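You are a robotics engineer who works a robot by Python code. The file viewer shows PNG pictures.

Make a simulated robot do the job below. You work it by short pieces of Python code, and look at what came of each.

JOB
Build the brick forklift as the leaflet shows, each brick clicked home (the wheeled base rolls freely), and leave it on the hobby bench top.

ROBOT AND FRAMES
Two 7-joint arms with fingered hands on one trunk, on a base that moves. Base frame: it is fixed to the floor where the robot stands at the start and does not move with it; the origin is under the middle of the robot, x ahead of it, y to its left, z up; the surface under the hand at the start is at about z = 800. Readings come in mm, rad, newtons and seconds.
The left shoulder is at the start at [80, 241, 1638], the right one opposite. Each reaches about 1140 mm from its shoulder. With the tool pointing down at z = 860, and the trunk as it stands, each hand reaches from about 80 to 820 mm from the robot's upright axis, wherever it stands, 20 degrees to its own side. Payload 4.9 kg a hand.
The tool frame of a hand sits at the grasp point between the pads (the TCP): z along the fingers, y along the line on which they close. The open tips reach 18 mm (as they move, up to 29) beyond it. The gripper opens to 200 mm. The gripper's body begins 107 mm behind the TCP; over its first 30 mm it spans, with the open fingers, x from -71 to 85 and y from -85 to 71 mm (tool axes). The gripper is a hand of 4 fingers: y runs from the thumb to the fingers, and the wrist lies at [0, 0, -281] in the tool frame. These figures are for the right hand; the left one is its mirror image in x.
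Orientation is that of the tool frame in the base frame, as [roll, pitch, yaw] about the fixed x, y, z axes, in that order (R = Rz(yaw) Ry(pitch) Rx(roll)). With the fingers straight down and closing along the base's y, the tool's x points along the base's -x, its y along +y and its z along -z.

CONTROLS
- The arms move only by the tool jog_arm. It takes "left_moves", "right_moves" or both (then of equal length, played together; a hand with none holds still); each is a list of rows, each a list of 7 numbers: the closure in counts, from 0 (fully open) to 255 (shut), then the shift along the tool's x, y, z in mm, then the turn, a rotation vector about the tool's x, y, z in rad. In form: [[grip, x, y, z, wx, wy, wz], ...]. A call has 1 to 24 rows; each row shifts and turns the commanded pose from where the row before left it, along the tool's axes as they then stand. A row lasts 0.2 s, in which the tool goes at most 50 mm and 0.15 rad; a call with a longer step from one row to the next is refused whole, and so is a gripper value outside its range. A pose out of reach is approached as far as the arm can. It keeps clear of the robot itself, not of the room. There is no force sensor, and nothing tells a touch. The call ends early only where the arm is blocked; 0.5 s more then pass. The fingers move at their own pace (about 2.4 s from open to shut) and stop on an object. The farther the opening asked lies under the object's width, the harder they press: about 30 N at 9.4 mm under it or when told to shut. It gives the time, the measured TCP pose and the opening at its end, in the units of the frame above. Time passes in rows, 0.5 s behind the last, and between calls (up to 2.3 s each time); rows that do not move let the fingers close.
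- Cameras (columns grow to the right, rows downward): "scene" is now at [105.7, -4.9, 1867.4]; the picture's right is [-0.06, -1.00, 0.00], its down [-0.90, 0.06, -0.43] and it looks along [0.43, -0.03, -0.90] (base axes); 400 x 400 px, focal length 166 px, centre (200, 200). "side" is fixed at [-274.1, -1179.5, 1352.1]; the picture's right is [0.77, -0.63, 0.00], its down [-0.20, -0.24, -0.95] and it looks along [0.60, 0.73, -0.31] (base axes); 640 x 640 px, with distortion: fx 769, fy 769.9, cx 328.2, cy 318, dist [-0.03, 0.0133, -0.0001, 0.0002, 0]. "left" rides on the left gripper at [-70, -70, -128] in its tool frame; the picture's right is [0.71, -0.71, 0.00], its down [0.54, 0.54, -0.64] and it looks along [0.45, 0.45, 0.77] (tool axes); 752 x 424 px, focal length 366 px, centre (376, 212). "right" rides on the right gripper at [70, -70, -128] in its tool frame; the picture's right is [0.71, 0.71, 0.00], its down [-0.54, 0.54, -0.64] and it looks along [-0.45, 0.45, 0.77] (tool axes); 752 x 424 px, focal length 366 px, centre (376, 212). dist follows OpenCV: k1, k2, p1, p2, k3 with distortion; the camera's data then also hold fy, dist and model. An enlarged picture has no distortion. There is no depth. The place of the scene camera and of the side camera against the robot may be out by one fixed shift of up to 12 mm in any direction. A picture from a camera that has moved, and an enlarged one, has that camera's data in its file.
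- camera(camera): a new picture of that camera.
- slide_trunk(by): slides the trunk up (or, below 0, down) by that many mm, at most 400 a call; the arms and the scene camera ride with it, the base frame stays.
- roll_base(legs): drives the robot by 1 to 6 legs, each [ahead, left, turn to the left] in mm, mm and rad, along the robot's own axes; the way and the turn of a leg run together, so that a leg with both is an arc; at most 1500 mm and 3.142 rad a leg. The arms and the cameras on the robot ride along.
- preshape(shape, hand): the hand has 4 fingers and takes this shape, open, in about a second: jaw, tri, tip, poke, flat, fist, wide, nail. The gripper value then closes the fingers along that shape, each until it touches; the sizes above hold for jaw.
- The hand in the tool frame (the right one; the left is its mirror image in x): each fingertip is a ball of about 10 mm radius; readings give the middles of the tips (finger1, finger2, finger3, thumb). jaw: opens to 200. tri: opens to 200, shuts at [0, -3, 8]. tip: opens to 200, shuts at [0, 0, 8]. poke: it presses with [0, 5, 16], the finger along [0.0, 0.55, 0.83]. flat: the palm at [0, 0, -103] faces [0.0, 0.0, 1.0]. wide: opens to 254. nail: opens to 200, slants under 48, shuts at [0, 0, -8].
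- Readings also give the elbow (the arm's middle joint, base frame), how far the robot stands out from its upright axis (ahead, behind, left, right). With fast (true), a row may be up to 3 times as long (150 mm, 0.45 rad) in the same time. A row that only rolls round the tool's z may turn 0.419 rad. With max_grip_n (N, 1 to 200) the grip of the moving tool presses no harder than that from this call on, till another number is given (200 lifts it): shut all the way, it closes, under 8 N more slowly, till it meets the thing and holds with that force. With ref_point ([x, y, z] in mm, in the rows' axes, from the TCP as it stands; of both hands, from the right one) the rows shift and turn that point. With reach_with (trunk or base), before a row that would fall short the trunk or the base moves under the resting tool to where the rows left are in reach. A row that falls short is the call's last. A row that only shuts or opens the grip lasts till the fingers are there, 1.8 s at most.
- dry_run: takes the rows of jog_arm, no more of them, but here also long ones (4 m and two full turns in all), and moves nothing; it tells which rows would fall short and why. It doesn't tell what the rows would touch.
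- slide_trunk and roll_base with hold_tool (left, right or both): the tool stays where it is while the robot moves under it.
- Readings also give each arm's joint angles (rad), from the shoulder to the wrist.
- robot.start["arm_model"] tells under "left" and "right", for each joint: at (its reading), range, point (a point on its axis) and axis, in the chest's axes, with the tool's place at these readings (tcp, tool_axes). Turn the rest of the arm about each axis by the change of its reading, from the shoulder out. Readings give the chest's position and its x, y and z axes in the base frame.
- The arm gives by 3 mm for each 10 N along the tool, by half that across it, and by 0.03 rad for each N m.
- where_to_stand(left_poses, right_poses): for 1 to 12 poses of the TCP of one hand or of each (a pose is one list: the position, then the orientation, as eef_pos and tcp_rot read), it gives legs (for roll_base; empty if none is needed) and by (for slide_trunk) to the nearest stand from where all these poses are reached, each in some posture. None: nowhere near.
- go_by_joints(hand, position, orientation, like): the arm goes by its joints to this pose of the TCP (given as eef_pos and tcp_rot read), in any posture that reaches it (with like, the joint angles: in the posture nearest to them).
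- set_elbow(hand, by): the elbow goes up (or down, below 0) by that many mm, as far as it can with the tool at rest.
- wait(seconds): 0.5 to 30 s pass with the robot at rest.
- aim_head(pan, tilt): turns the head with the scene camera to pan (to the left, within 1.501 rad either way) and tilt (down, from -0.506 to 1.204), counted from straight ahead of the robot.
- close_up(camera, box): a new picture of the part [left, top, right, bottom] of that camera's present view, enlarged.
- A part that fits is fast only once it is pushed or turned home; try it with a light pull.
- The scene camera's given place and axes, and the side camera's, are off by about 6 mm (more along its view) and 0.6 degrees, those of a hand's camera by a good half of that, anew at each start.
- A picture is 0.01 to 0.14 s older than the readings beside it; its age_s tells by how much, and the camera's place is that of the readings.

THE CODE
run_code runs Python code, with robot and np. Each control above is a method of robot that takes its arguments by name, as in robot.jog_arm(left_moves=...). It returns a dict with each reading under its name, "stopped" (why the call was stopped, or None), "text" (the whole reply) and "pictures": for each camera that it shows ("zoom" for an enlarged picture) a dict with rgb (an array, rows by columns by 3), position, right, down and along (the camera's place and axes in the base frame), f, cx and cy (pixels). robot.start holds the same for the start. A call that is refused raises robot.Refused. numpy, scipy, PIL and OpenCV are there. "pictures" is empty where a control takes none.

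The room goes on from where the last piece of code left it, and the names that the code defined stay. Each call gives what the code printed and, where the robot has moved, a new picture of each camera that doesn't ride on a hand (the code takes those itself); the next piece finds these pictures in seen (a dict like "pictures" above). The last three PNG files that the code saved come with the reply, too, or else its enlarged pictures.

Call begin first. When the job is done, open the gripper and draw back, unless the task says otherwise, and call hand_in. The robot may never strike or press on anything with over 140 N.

Request:
begin()

```text
The code runs in /workdir/runs/start0.
time: 0.0
left_eef_pos: [643.6, 279.4, 1082.8]
left_tcp_rot: [-3.141, -0.003, -3.141]
left_opening: 200.0
left_shape: jaw
left_fingertips: [[-109.2, 0.1, 8.0], [-0.5, 109.8, 7.8], [109.7, -0.3, 8.4], [-0.8, -110.4, 8.3]]
left_joint angles: [-0.166, 0.311, 0.291, 1.721, -0.098, -2.014, 1.417]
left_elbow: [254.4, 224.3, 1223.9]
right_eef_pos: [570.3, -280.7, 1024.7]
right_tcp_rot: [3.141, -0.002, 3.141]
right_opening: 199.8
right_shape: jaw
right_fingertips: [[108.1, 0.5, 7.9], [0.0, 109.3, 7.3], [-109.1, 0.0, 8.5], [0.2, -110.0, 8.3]]
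right_joint angles: [0.963, 0.176, -0.99, 1.834, 0.157, -1.925, -1.496]
right_elbow: [163.3, -305.7, 1199.7]
trunk travel left (down, up): [-656.0, 184.0]
robot x, y, heading: [-0.1, 0.1, -0.001]
stands out: [765.0, 300.0, 400.0, 401.0]
chest position: [6.3, 0.3, 1638.4]
chest axes: [[1.0, 0.0, -0.0036], [0.0, 1.0, 0.0003], [0.0036, -0.0003, 1.0]]
head pan, tilt: [-0.065, 1.124]
at 0 s; pictures: scene, side
```

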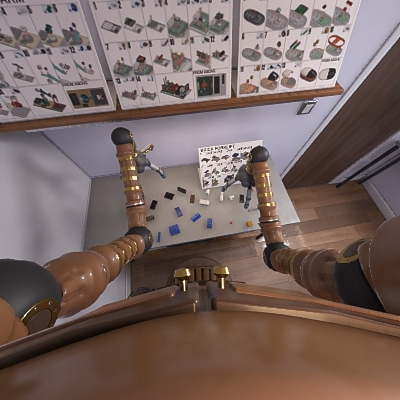

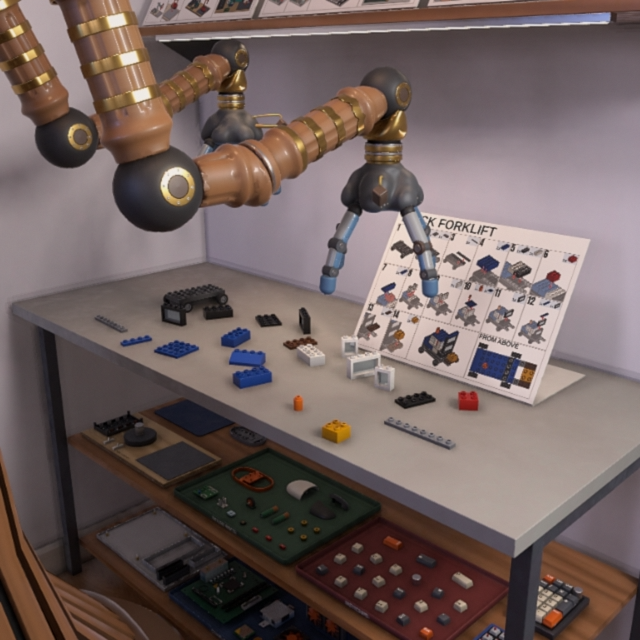

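```python
from PIL import Image
import json
def save(p,name):
    Image.fromarray(np.asarray(p['rgb']).astype(np.uint8)).save(name)
print(robot.start.keys())
r=robot.close_up(camera='side',box=[350,195,600,445]); save(r['pictures']['zoom'],'a.png'); print(r['text'])
r=robot.camera(camera='right'); save(r['pictures']['right'],'b.png'); print(r['text'])
r=robot.camera(camera='left'); save(r['pictures']['left'],'c.png')
print(robot.start['arm_model'])
```

```text
dict_keys(['stopped', 'text', 'time', 'left_eef_pos', 'left_tcp_rot', 'left_opening', 'left_shape', 'left_fingertips', 'left_joint angles', 'left_elbow', 'right_eef_pos', 'right_tcp_rot', 'right_opening', 'right_shape', 'right_fingertips', 'right_joint angles', 'right_elbow', 'trunk travel left (down, up)', 'robot x, y, heading', 'stands out', 'chest position', 'chest axes', 'head pan, tilt', 'pictures', 'arm_model'])
2.55 times; it has an f, cx and cy of its own
taken
{'left': {'at': [-0.16616, 0.31032, 0.29147, 1.72089, -0.09687, -2.01463, 1.41651], 'range': [[-1.8675, 1.8675], [-1.15192, 2.16421], [-2.56563, 2.56563], [0.03491, 2.56563], [-2.86234, 2.86234], [-2.00713, 2.00713], [-3.00197, 3.00197]], 'point': [[73.7, 241.4, 110.7], [74.1, 241.4, 0.4], [114.9, 234.5, -127.2], [249.4, 224.2, -412.7], [385.3, 241.2, -392.4], [635.1, 280.2, -270.4], [635.5, 280.2, -340.4]], 'axis': [[-0.0036, 0.0003, 1.0], [-0.1654, -0.9862, -0.0003], [-0.3046, 0.0507, 0.9511], [0.1112, -0.9899, 0.0884], [-0.8898, -0.1388, -0.4347], [0.1535, -0.9881, 0.0013], [-0.0061, 0.0004, 1.0]], 'slides': [False, False, False, False, False, False, False], 'tcp': [636.8, 280.1, -551.1], 'tool_axes': [[-1.0, 0.0001, -0.0061], [0.0001, 1.0, -0.0004], [0.0061, -0.0004, -1.0]]}, 'right': {'at': [0.9629, 0.17558, -0.98978, 1.83434, 0.15638, -1.9251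, -1.49592], 'range': [[-1.8675, 1.8675], [-1.15192, 2.16421], [-2.56563, 2.56563], [0.03491, 2.56563], [-2.86234, 2.86234], [-2.00713, 2.00713], [-3.00197, 3.00197]], 'point': [[73.7, -240.5, 110.8], [74.1, -240.5, 0.5], [87.9, -259.8, -131.6], [161.5, -303.4, -435.5], [299.6, -299.5, -427.3], [561.5, -279.8, -328.3], [562.0, -279.8, -398.3]], 'axis': [[0.0036, -0.0003, -1.0], [-0.8209, -0.5711, -0.0028], [0.1034, -0.1437, -0.9842], [0.019, -0.989, 0.1464], [0.9332, 0.0701, 0.3524], [0.0747, -0.9972, 0.0006], [0.0058, -0.0002, -1.0]], 'slides': [False, False, False, False, False, False, False], 'tcp': [563.2, -279.9, -609.0], 'tool_axes': [[-1.0, 0.0002, -0.0058], [0.0002, 1.0, -0.0002], [0.0058, -0.0002, -1.0]]}}
at 0 s; pictures: a.png, b.png, c.png
```

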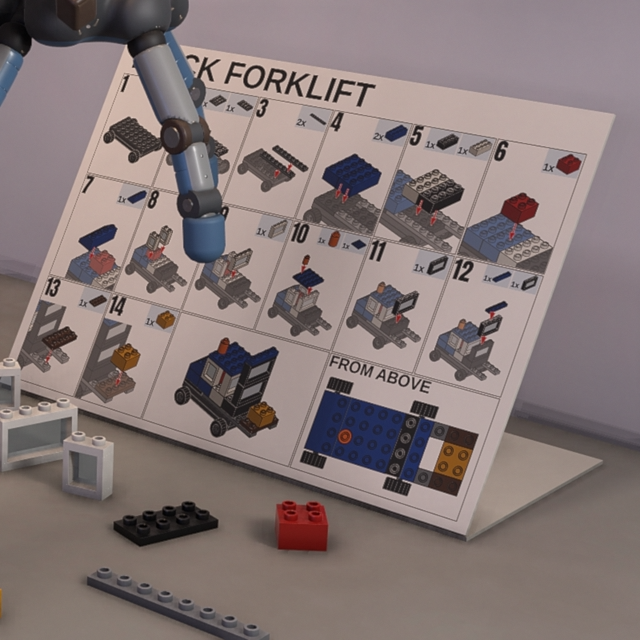

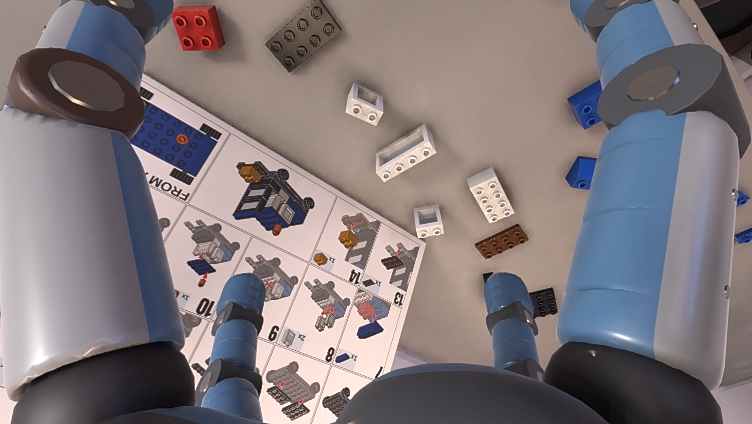

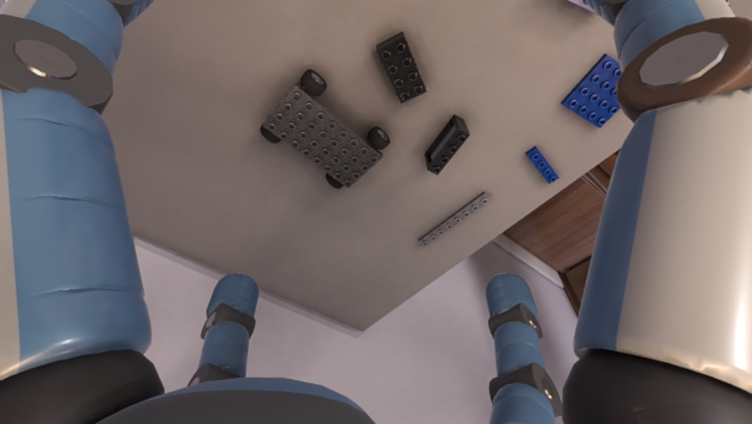

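```python
import cv2, math
from scipy.spatial.transform import Rotation as Rot
S={'r':robot.start}
def upd(r):
    if 'left_eef_pos' in r: S['r']=r
    if r.get('stopped'): print('STOPPED:',r['stopped'])
    return r
def pose(h):
    r=S['r']; return np.array(r[h+'_eef_pos'],float), Rot.from_euler('xyz',r[h+'_tcp_rot']).as_matrix()
def Rdown(yaw=0.0):
    return Rot.from_euler('z',yaw).as_matrix()@np.diag([-1.,1,-1])
G={'left':0,'right':0}
def rows_to(p0,R0,p1,R1,g,step=45,rstep=0.14,n=None):
    d=np.linalg.norm(p1-p0); rv=Rot.from_matrix(R0.T@R1).as_rotvec()
    if n is None: n=max(1,int(math.ceil(max(d/step,np.linalg.norm(rv)/rstep))))
    rows=[];R=R0.copy()
    for i in range(n):
        dp=R.T@((p1-p0)/n)
        rows.append([g]+[float(v) for v in dp]+[float(v) for v in rv/n])
        R=R@Rot.from_rotvec(rv/n).as_matrix()
    return rows
def jog(h,rows,**k):
    r=None
    for i in range(0,len(rows),24):
        r=upd(robot.jog_arm(**{h+'_moves':rows[i:i+24]},**k))
        if r.get('stopped'): break
    return r
def goto(h,p,R=None,g=None,step=45,**k):
    p0,R0=pose(h)
    if R is None: R=R0
    if g is not None: G[h]=g
    r=jog(h,rows_to(p0,R0,np.array(p,float),R,G[h],step),**k)
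    return r
r=goto('right',[430,-330,1060],Rdown(0))
print(r['text'])
print(r['pictures'].keys())
r=robot.close_up(camera='side',box=[375,215,485,325]); save(r['pictures']['zoom'],'a.png')
r=robot.close_up(camera='side',box=[475,230,585,340]); save(r['pictures']['zoom'],'b.png')
r=robot.close_up(camera='side',box=[350,280,460,390]); save(r['pictures']['zoom'],'c.png')
```

```text
time: 2.4
left_eef_pos: [644.4, 279.7, 1081.9]
left_tcp_rot: [-3.141, -0.003, -3.141]
left_opening: 200.0
left_shape: jaw
left_fingertips: [[-109.2, 0.1, 8.0], [-0.5, 109.8, 7.8], [109.7, -0.3, 8.4], [-0.8, -110.4, 8.3]]
left_joint angles: [-0.166, 0.312, 0.291, 1.717, -0.098, -2.016, 1.415]
left_elbow: [255.5, 223.6, 1226.7]
right_eef_pos: [431.4, -328.0, 1061.2]
right_tcp_rot: [3.141, -0.002, 3.141]
right_opening: 199.8
right_shape: jaw
right_fingertips: [[108.1, 0.5, 7.9], [0.0, 109.3, 7.3], [-109.1, 0.0, 8.5], [0.2, -110.0, 8.3]]
right_joint angles: [1.368, -0.293, -0.941, 2.204, -0.262, -2.014, -2.133]
right_elbow: [89.5, -130.0, 1202.1]
right joints allow a turn about the tool's z of: [5.585, -0.873]
trunk travel left (down, up): [-656.0, 184.0]
robot x, y, heading: [-0.1, 0.1, -0.001]
stands out: [765.0, 300.0, 401.0, 450.0]
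chest position: [5.2, 1.4, 1638.4]
chest axes: [[1.0, 0.0, -0.003], [0.0, 1.0, -0.0004], [0.003, 0.0004, 1.0]]
head pan, tilt: [-0.065, 1.124]
dict_keys([])
at 2 s; pictures: scene, side, a.png, b.png, c.png
```

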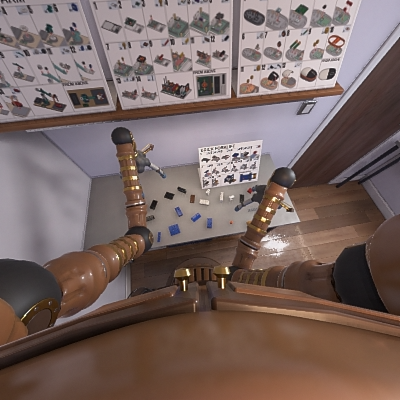

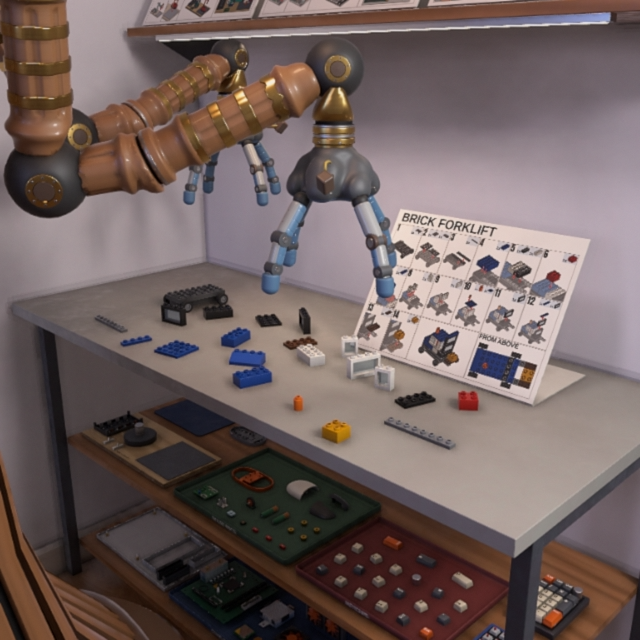

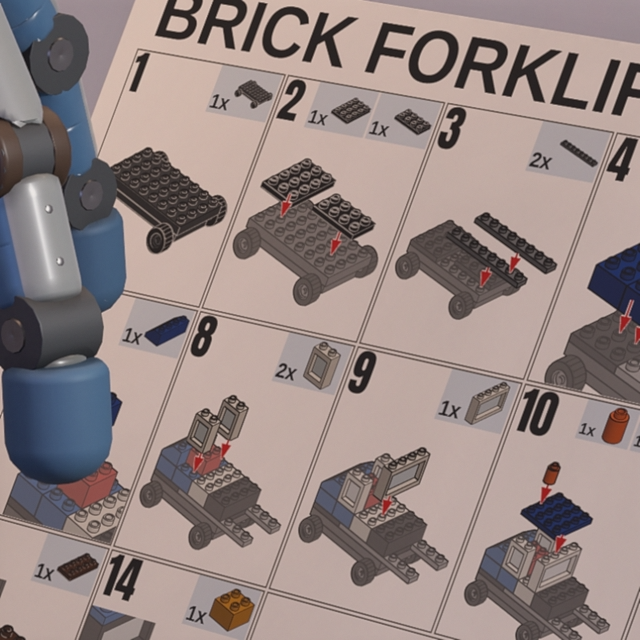

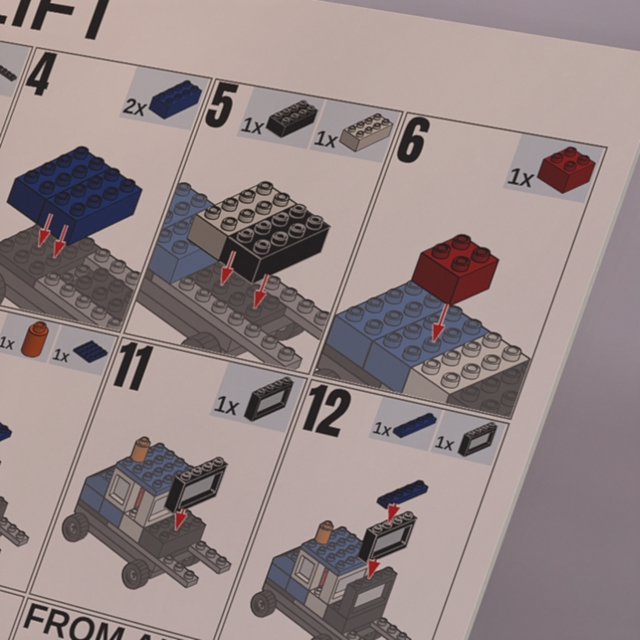

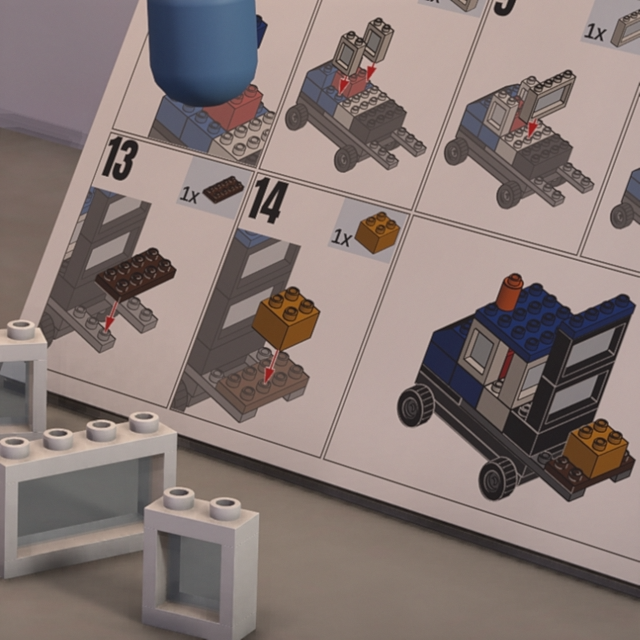

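```python
def cam(p):
    return dict(o=np.array(p['position'],float),R=np.array([p['right'],p['down'],p['along']],float).T,f=p['f'],fy=p.get('fy',p['f']),cx=p['cx'],cy=p['cy'],dist=p.get('dist'))
def ray(p,u,v):
    c=cam(p)
    if c['dist'] is not None:
        K=np.array([[c['f'],0,c['cx']],[0,c['fy'],c['cy']],[0,0,1]])
        x,y=cv2.undistortPoints(np.array([[[u,v]]],float),K,np.array(c['dist'],float))[0,0]
    else: x,y=(u-c['cx'])/c['f'],(v-c['cy'])/c['fy']
    d=c['R']@np.array([x,y,1.]); return c['o'],d/np.linalg.norm(d)
def onz(p,u,v,z):
    o,d=ray(p,u,v); return o+d*(z-o[2])/d[2]
def proj(p,X):
    c=cam(p); X=np.atleast_2d(np.array(X,float)); q=(X-c['o'])@c['R']
    x,y=q[:,0]/q[:,2],q[:,1]/q[:,2]
    if c['dist'] is not None:
        k1,k2,p1,p2,k3=c['dist']; r2=x*x+y*y; s=1+k1*r2+k2*r2*r2+k3*r2**3
        x,y=x*s+2*p1*x*y+p2*(r2+2*x*x),y*s+p1*(r2+2*y*y)+2*p2*x*y
    return np.stack([c['f']*x+c['cx'],c['fy']*y+c['cy']],1)
def tri(obs):
    A=np.zeros((3,3));b=np.zeros(3)
    for p,u,v in obs:
        o,d=ray(p,u,v); M=np.eye(3)-np.outer(d,d); A+=M;b+=M@o
    X=np.linalg.solve(A,b); return X
np.set_printoptions(precision=2,suppress=True,linewidth=150)
sc=seen['scene']; sd=seen['side']
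print({k:v for k,v in sd.items() if k!='rgb'})
for n,a,b in [('TL',(198,146),(400,209)),('TR',(262,140),(591,239)),('BR',(257,180),(532,405)),('BL',(203,189),(352,337))]:
    print(n,tri([(sc,*a),(sd,*b)]))
for n,a in [('tableFR',(515,541)),('tableFL',(12,304)),('tableBL',(207,263)),('base',(195,300)),('red',(468,406)),('yellow',(337,436)),('orange',(298,408))]:
    print(n,onz(sd,*a,800))
r=robot.close_up(camera='scene',box=[120,130,290,250]); save(r['pictures']['zoom'],'a.png')
r=robot.close_up(camera='side',box=[80,260,330,430]); save(r['pictures']['zoom'],'b.png')
r=robot.close_up(camera='side',box=[270,300,490,460]); save(r['pictures']['zoom'],'c.png')
```

```text
{'position': array([ -274.1, -1179.5,  1352.1]), 'right': array([ 0.77, -0.63,  0.  ]), 'down': array([-0.2 , -0.24, -0.95]), 'along': array([ 0.6 ,  0.73, -0.31]), 'f': 769.0, 'cx': 328.2, 'cy': 318.0, 'fy': 769.9, 'dist': array([-0.03,  0.01, -0.  ,  0.  ,  0.  ]), 'model': 'radial', 'age_s': 0.108}
TL [ 855.57  -39.83 1071.29]
TR [ 893.83 -460.59 1066.87]
BR [ 748.53 -475.14  806.41]
BL [691.4  -67.14 827.8 ]
tableFR [ 417.91 -698.47  800.  ]
tableFL [268.95 712.59 800.  ]
tableBL [857.92 767.85 800.  ]
base [636.37 454.79 800.  ]
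red [ 677.91 -398.21  800.  ]
yellow [ 431.44 -341.82  800.  ]
orange [ 447.43 -219.21  800.  ]
at 2 s; pictures: a.png, b.png, c.png
```

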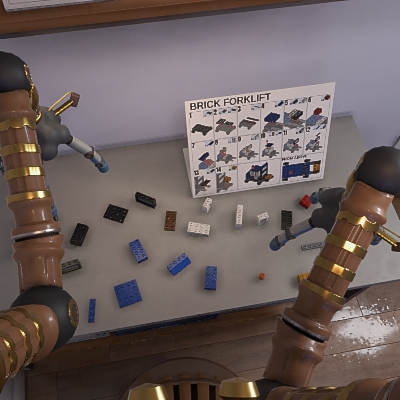

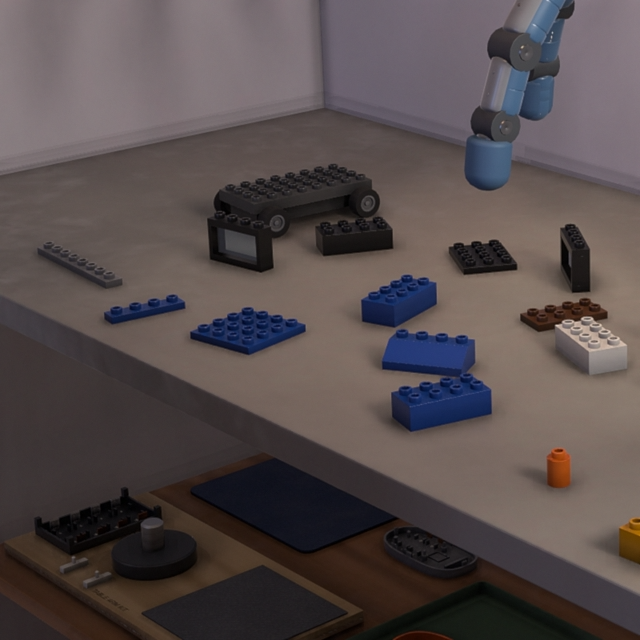

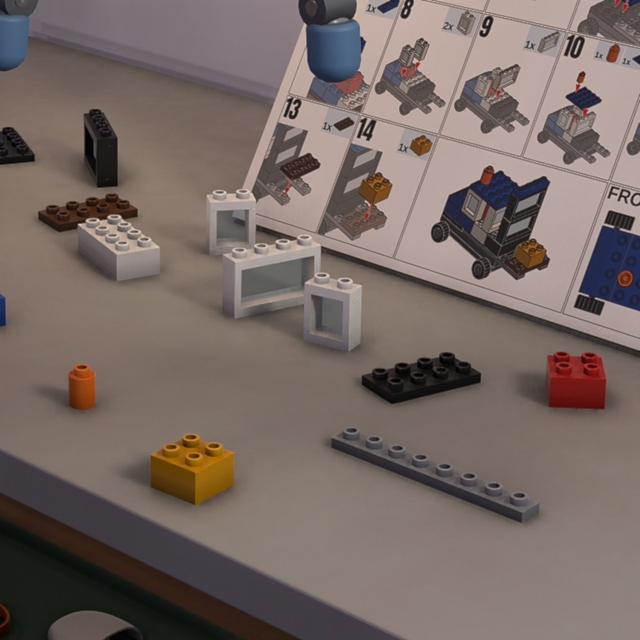

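```python
Rr=Rot.from_euler('y',-0.35).as_matrix()@Rdown(-np.pi/4+0.08)
print(Rr)
p0,R0=pose('right')
rows=rows_to(p0,R0,np.array([570,-275,1080.]),Rr,0)
print(robot.dry_run(right_moves=rows)['text'])
```

```text
[[-0.72  0.61  0.34]
 [ 0.65  0.76  0.  ]
 [-0.26  0.22 -0.94]]
every row is in reach
right fingertips at the last pose, as now bent (base frame): [[492.0, -206.0, 1044.0], [636.0, -193.0, 1097.0], [648.0, -347.0, 1101.0], [503.0, -360.0, 1048.0]]
at 2 s; pictures: scene, side
```

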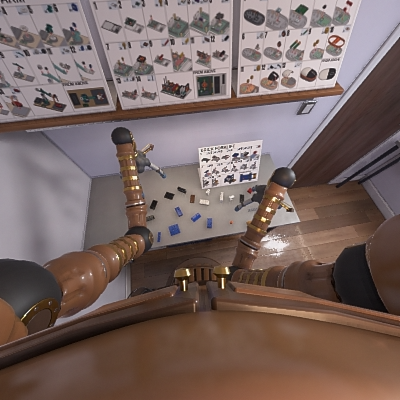

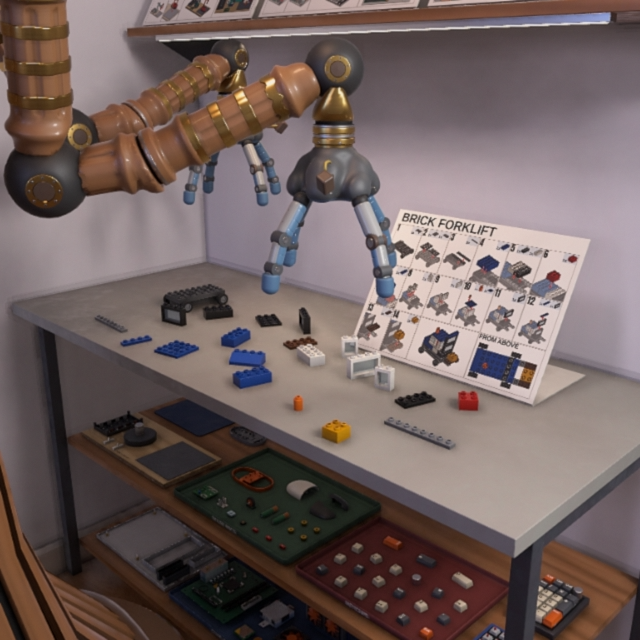

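```python
r=goto('right',[570,-275,1060.],Rr); print(r['right_eef_pos'],r['right_joint angles'])
r=robot.camera(camera='right'); P=r['pictures']['right']; save(P,'a.png')
```

```text
[567.7, -276.5, 1058.5] [1.592, -0.438, -1.18, 2.103, -0.227, -1.595, -1.424]
at 5 s; pictures: scene, side, a.png
```

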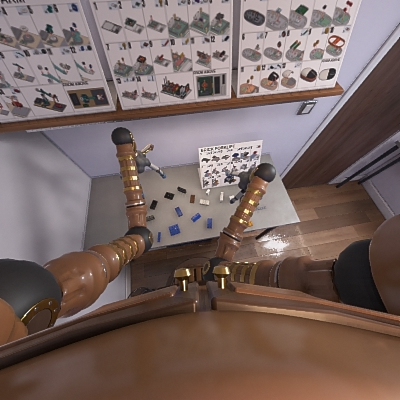

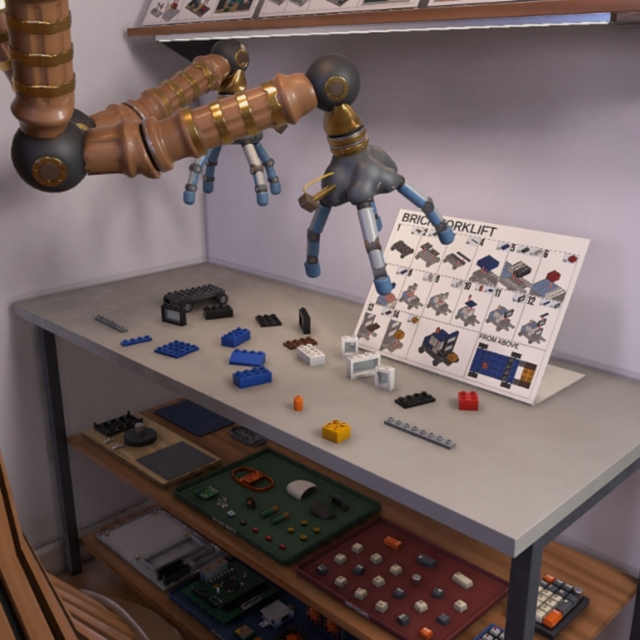

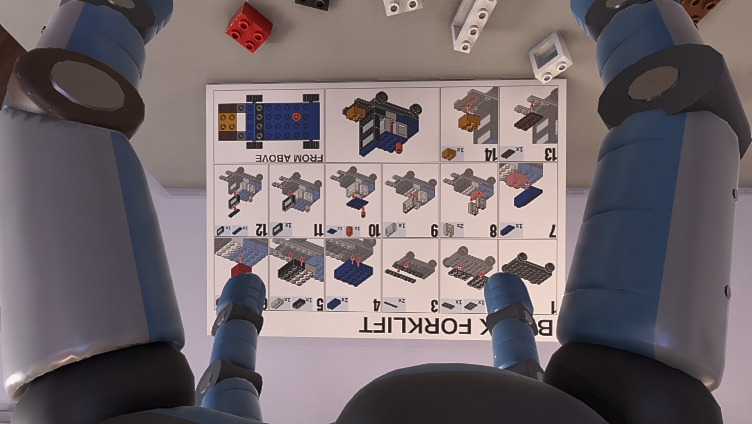

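```python
def zoom(c,box,name=None,rot=False):
    r=robot.close_up(camera=c,box=[int(round(v)) for v in box]); p=r['pictures']['zoom']
    if name:
        im=Image.fromarray(p['rgb'])
        if rot: im=im.rotate(180)
        im.save(name)
    return p
r=goto('right',[580,-275,1095.],Rr)
r=robot.camera(camera='right'); P=r['pictures']['right']; save(P,'a.png')
z=zoom('right',[436,190,566,280],'b.png',True); print(z['rgb'].shape)
z=zoom('right',[320,190,450,280],'c.png',True)
```

```text
(424, 752, 3)
at 6 s; pictures: scene, side, a.png, b.png, c.png
```

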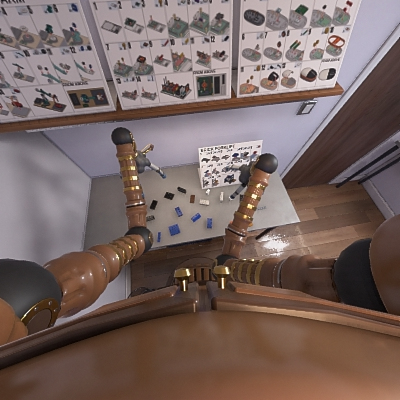

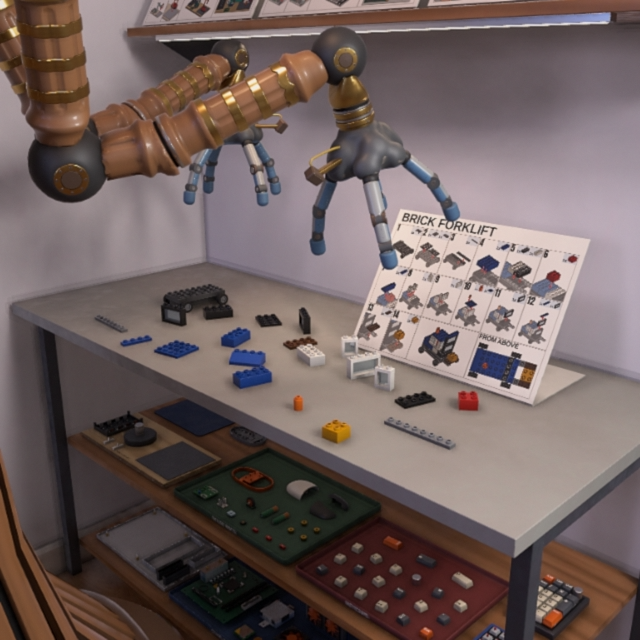

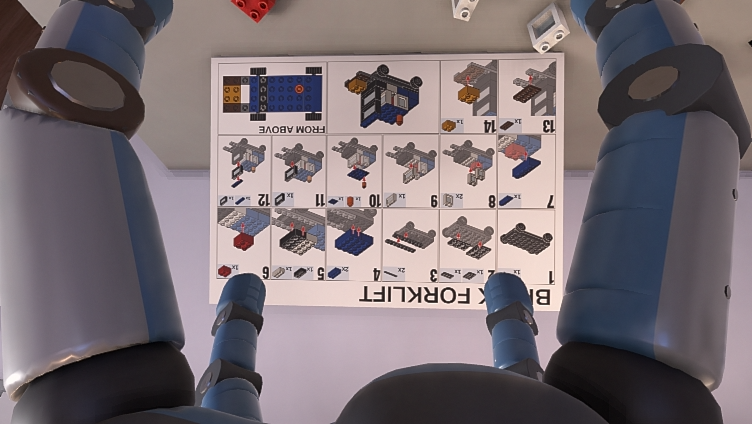

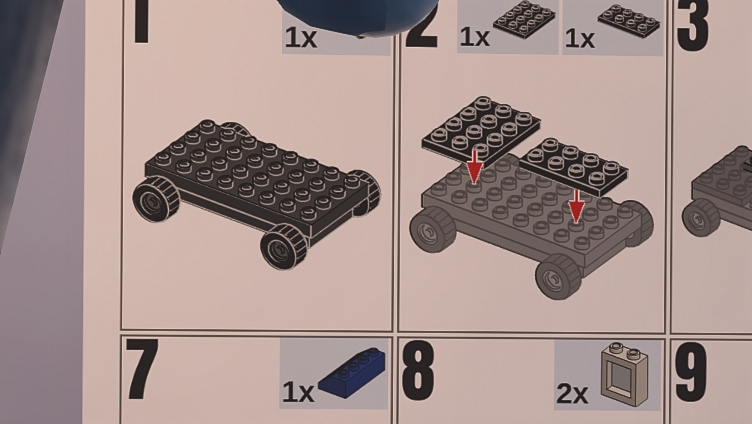

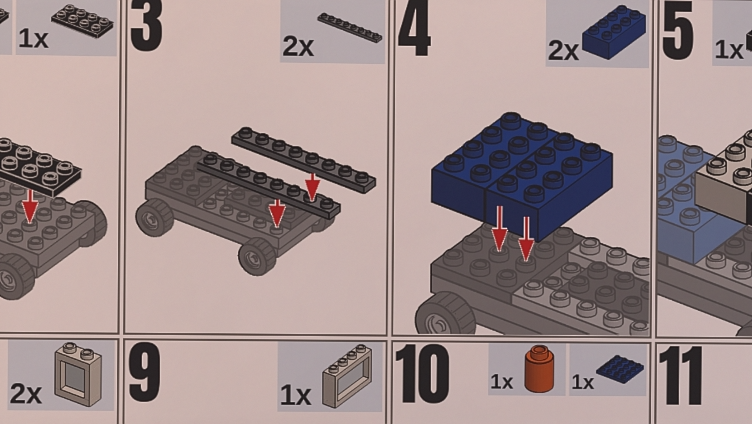

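```python
import os
os.makedirs('L',exist_ok=True)
cols=[526,469,411,354,298,244]; rowsy=[245,172,97]
panels={}
for i in range(14):
    panels[i+1]=(cols[i%6],rowsy[i//6])
panels[15]=(384,97); panels[16]=(272,97)
PZ={}
for k,(u,v) in panels.items():
    z=zoom('right',[u-64,v-36,u+64,v+36]); PZ[k]=z
    im=Image.fromarray(z['rgb']).rotate(180)
    if k<15: im=im.crop((196,0,556,424))
    im=im.resize((int(im.width*2),int(im.height*2)),Image.LANCZOS); im.save(f'L/s{k}.png')
def cat(ks,name):
    ims=[Image.open(f'L/s{k}.png') for k in ks]
    W=sum(i.width for i in ims); o=Image.new('RGB',(W,ims[0].height)); x=0
    for i in ims: o.paste(i,(x,0)); x+=i.width
    o.save(name)
cat([2,3],'a.png');cat([4,5],'b.png');cat([6,7],'c.png')
```

```text
at 6 s; pictures: a.png, b.png, c.png
```

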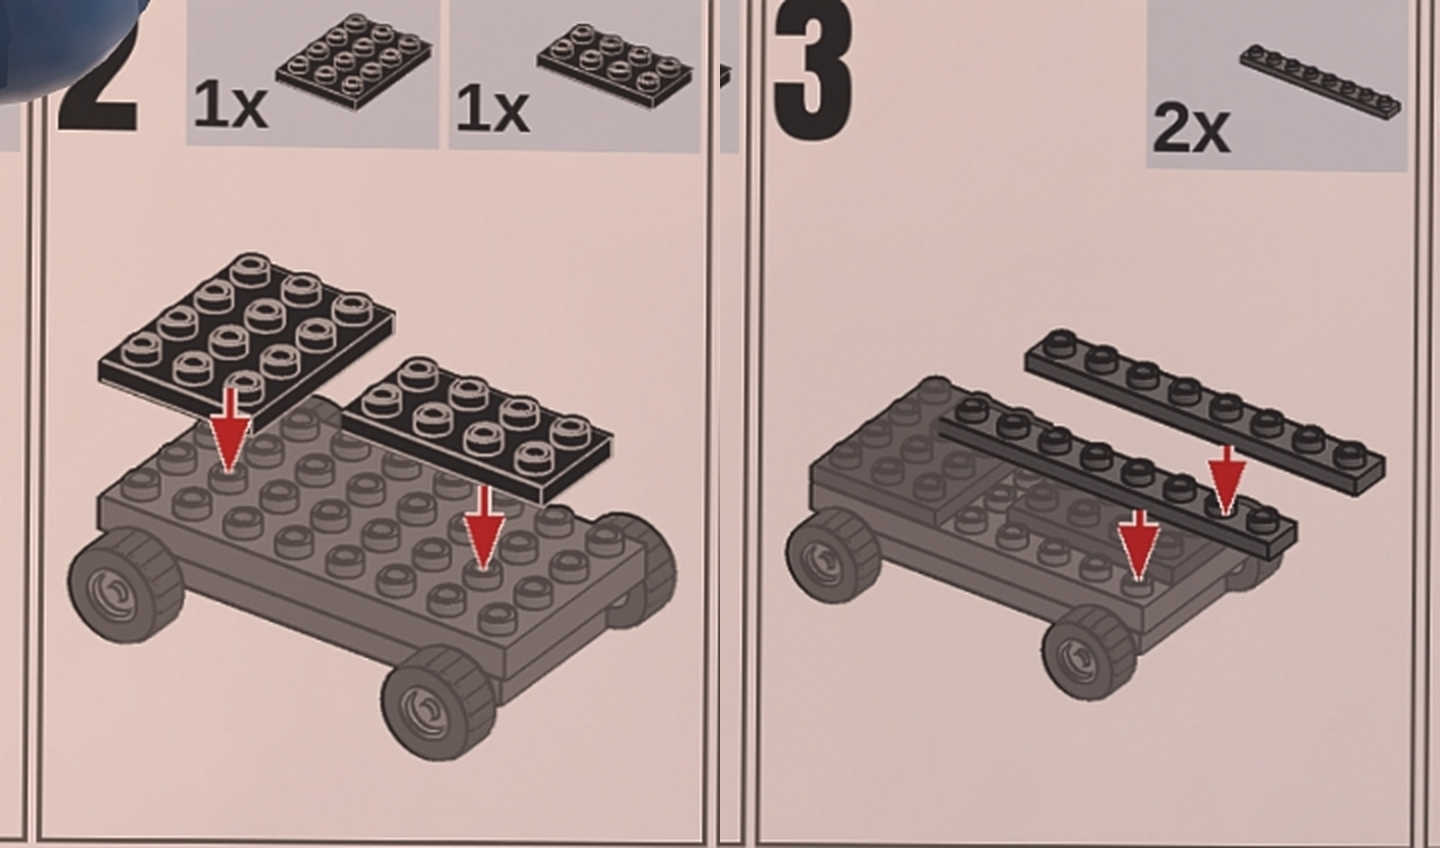

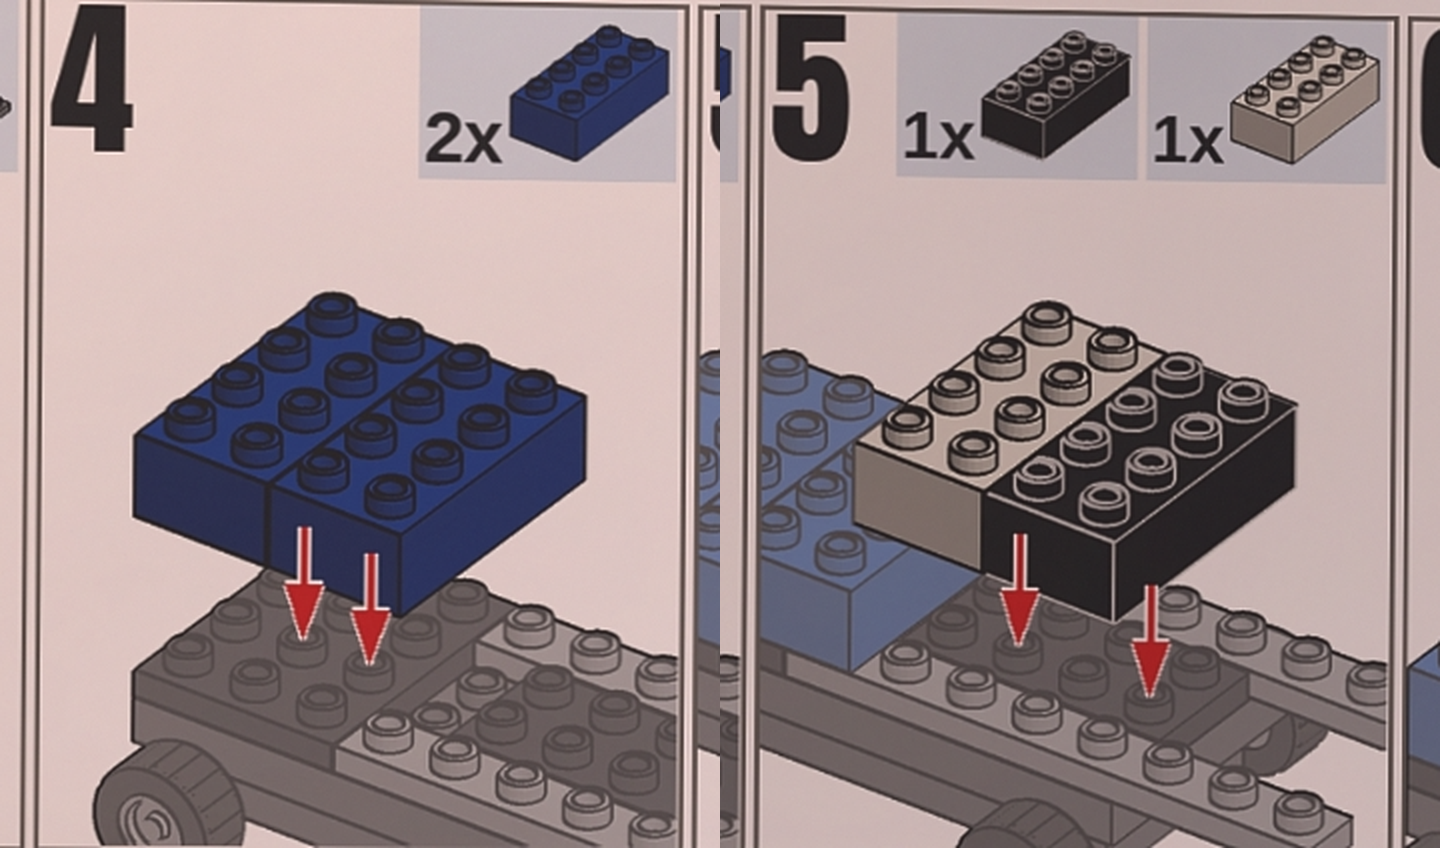

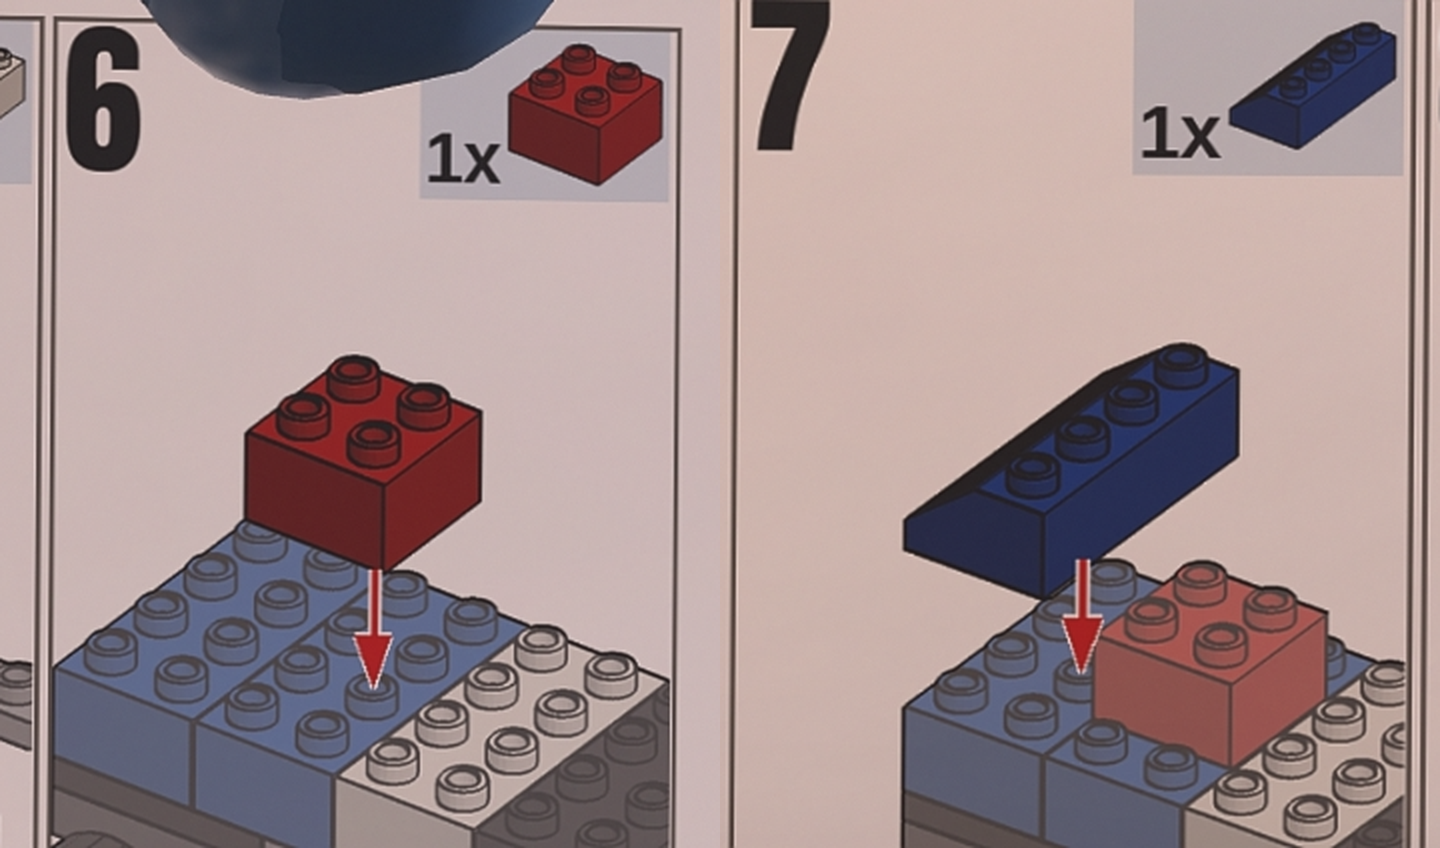

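```python
cat([8,9],'a.png');cat([10,11],'b.png');cat([12,13],'c.png')
```

```text
at 6 s; pictures: a.png, b.png, c.png
```

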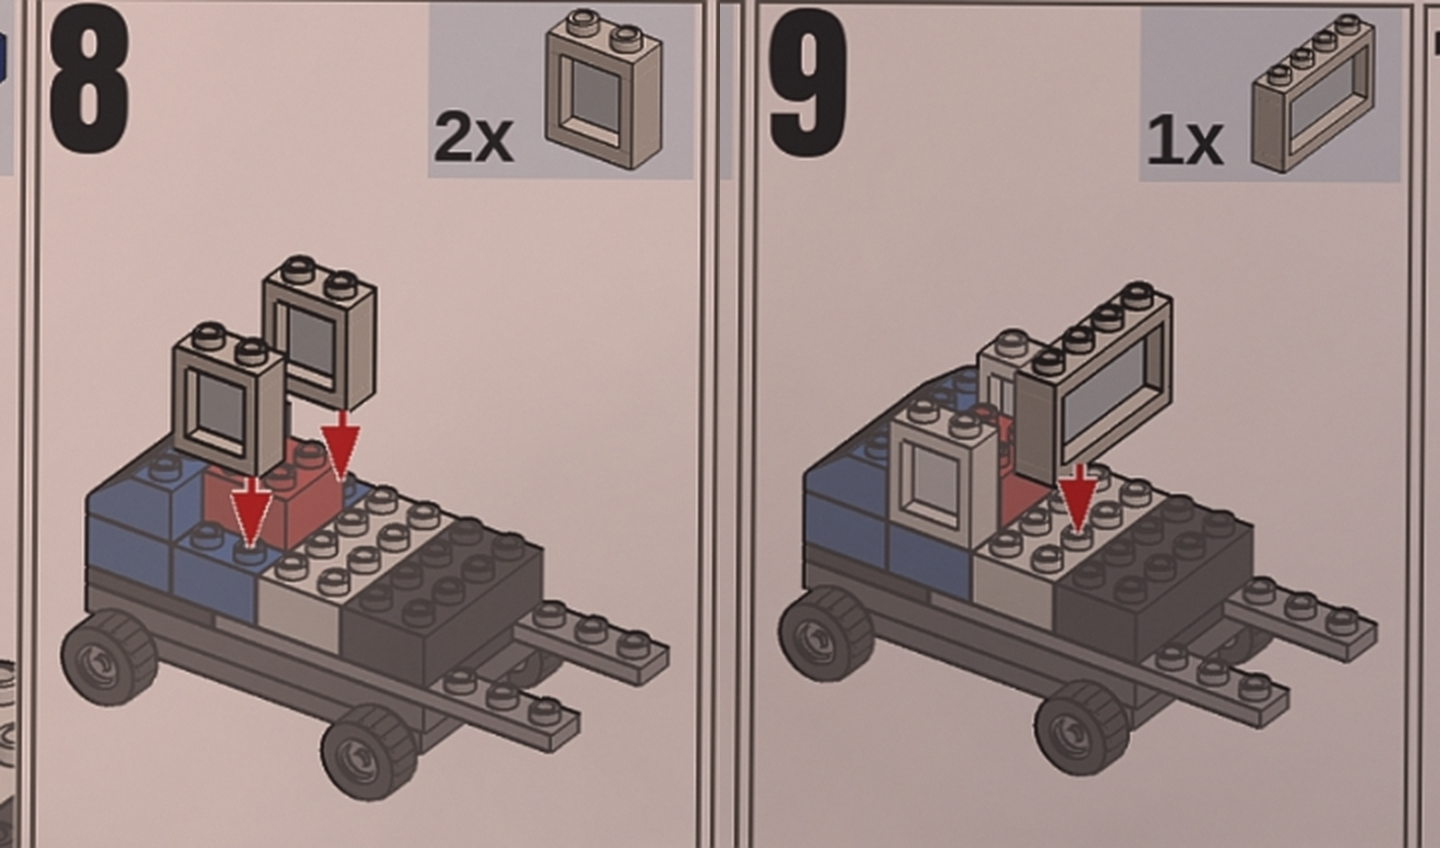

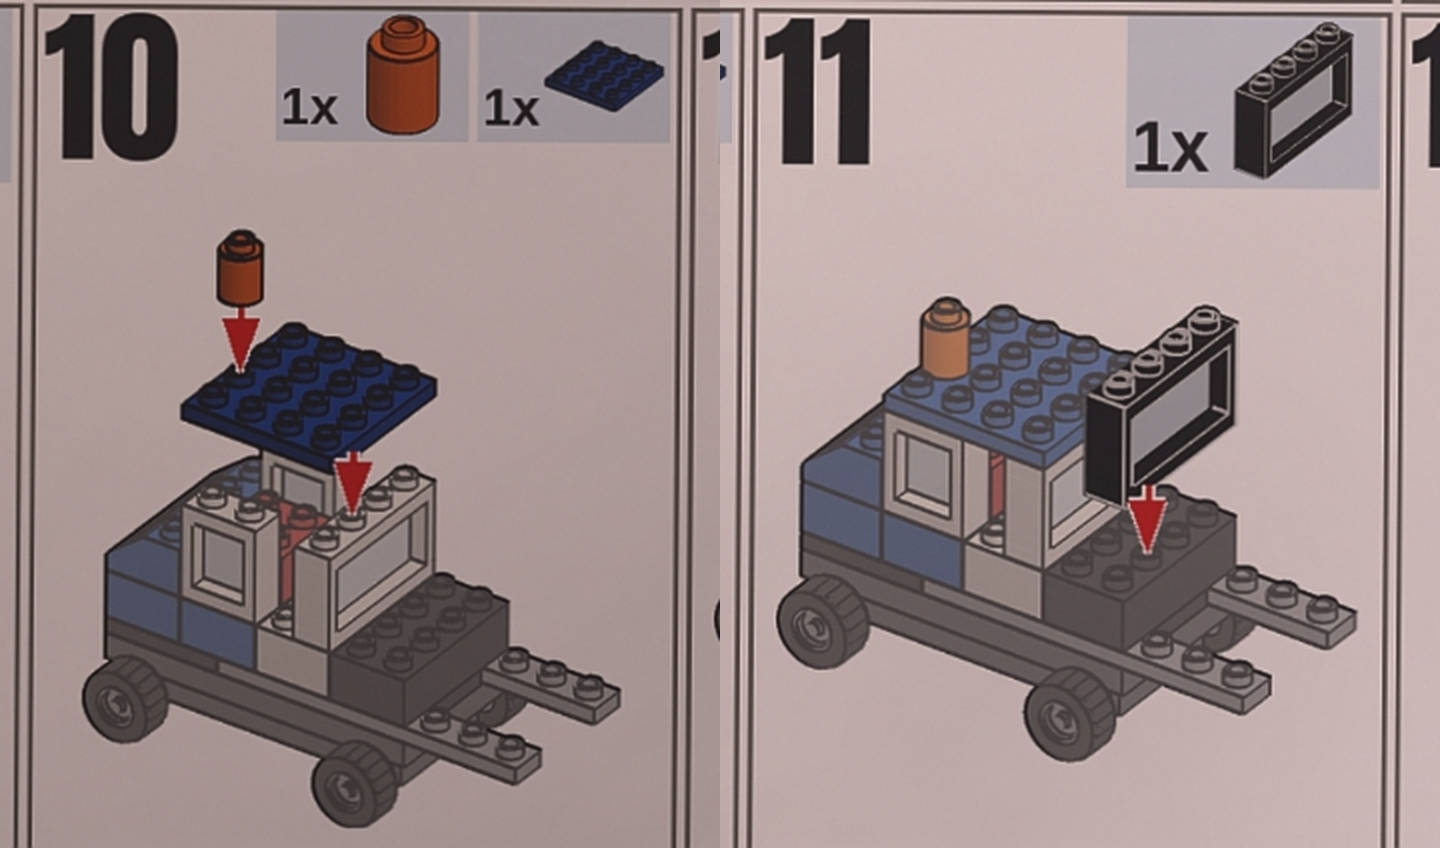

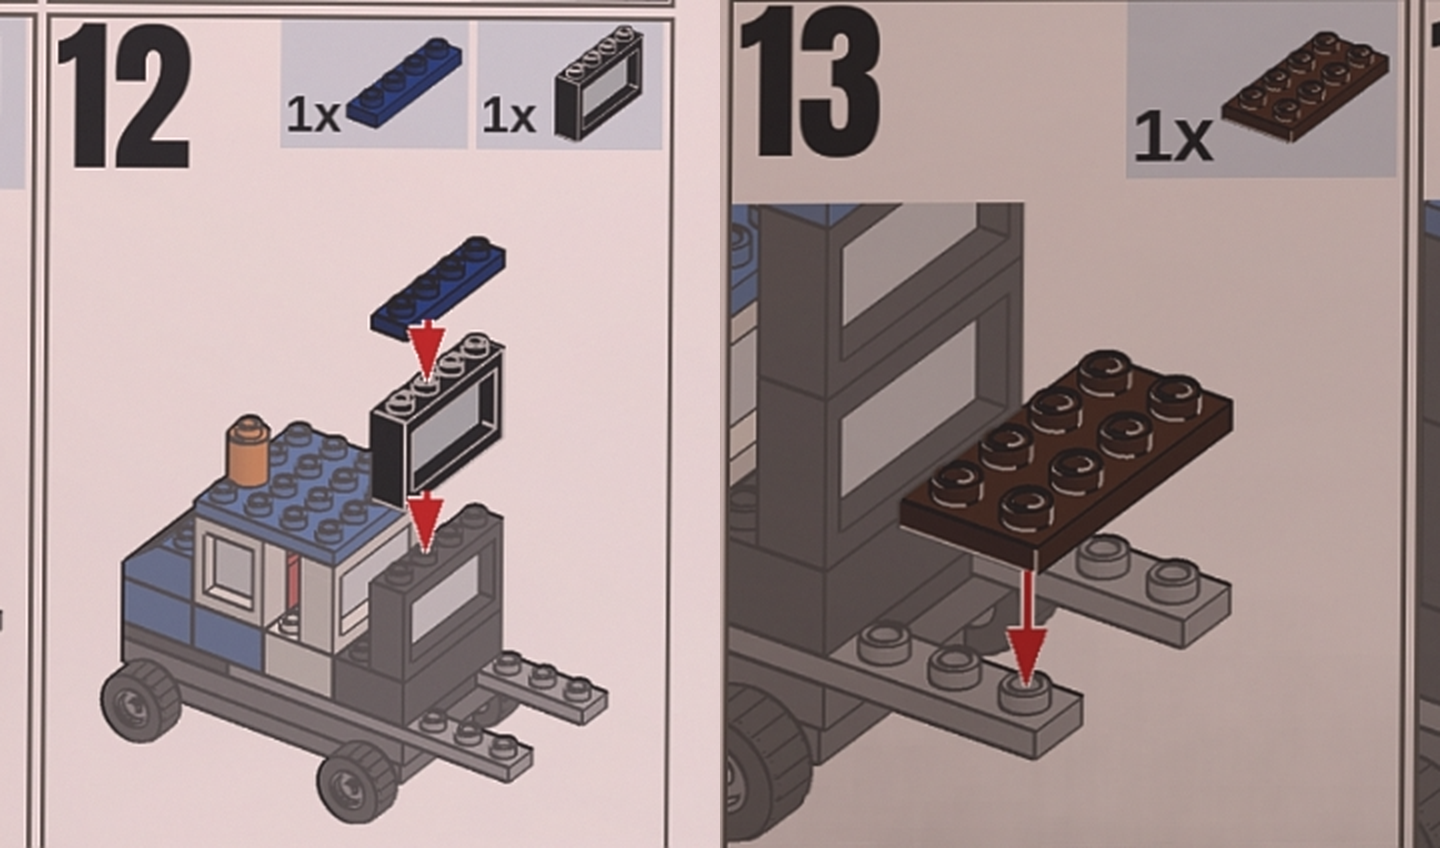

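```python
cat([14,1],'a.png');cat([15],'b.png');cat([16],'c.png')
```

```text
at 6 s; pictures: a.png, b.png, c.png
```

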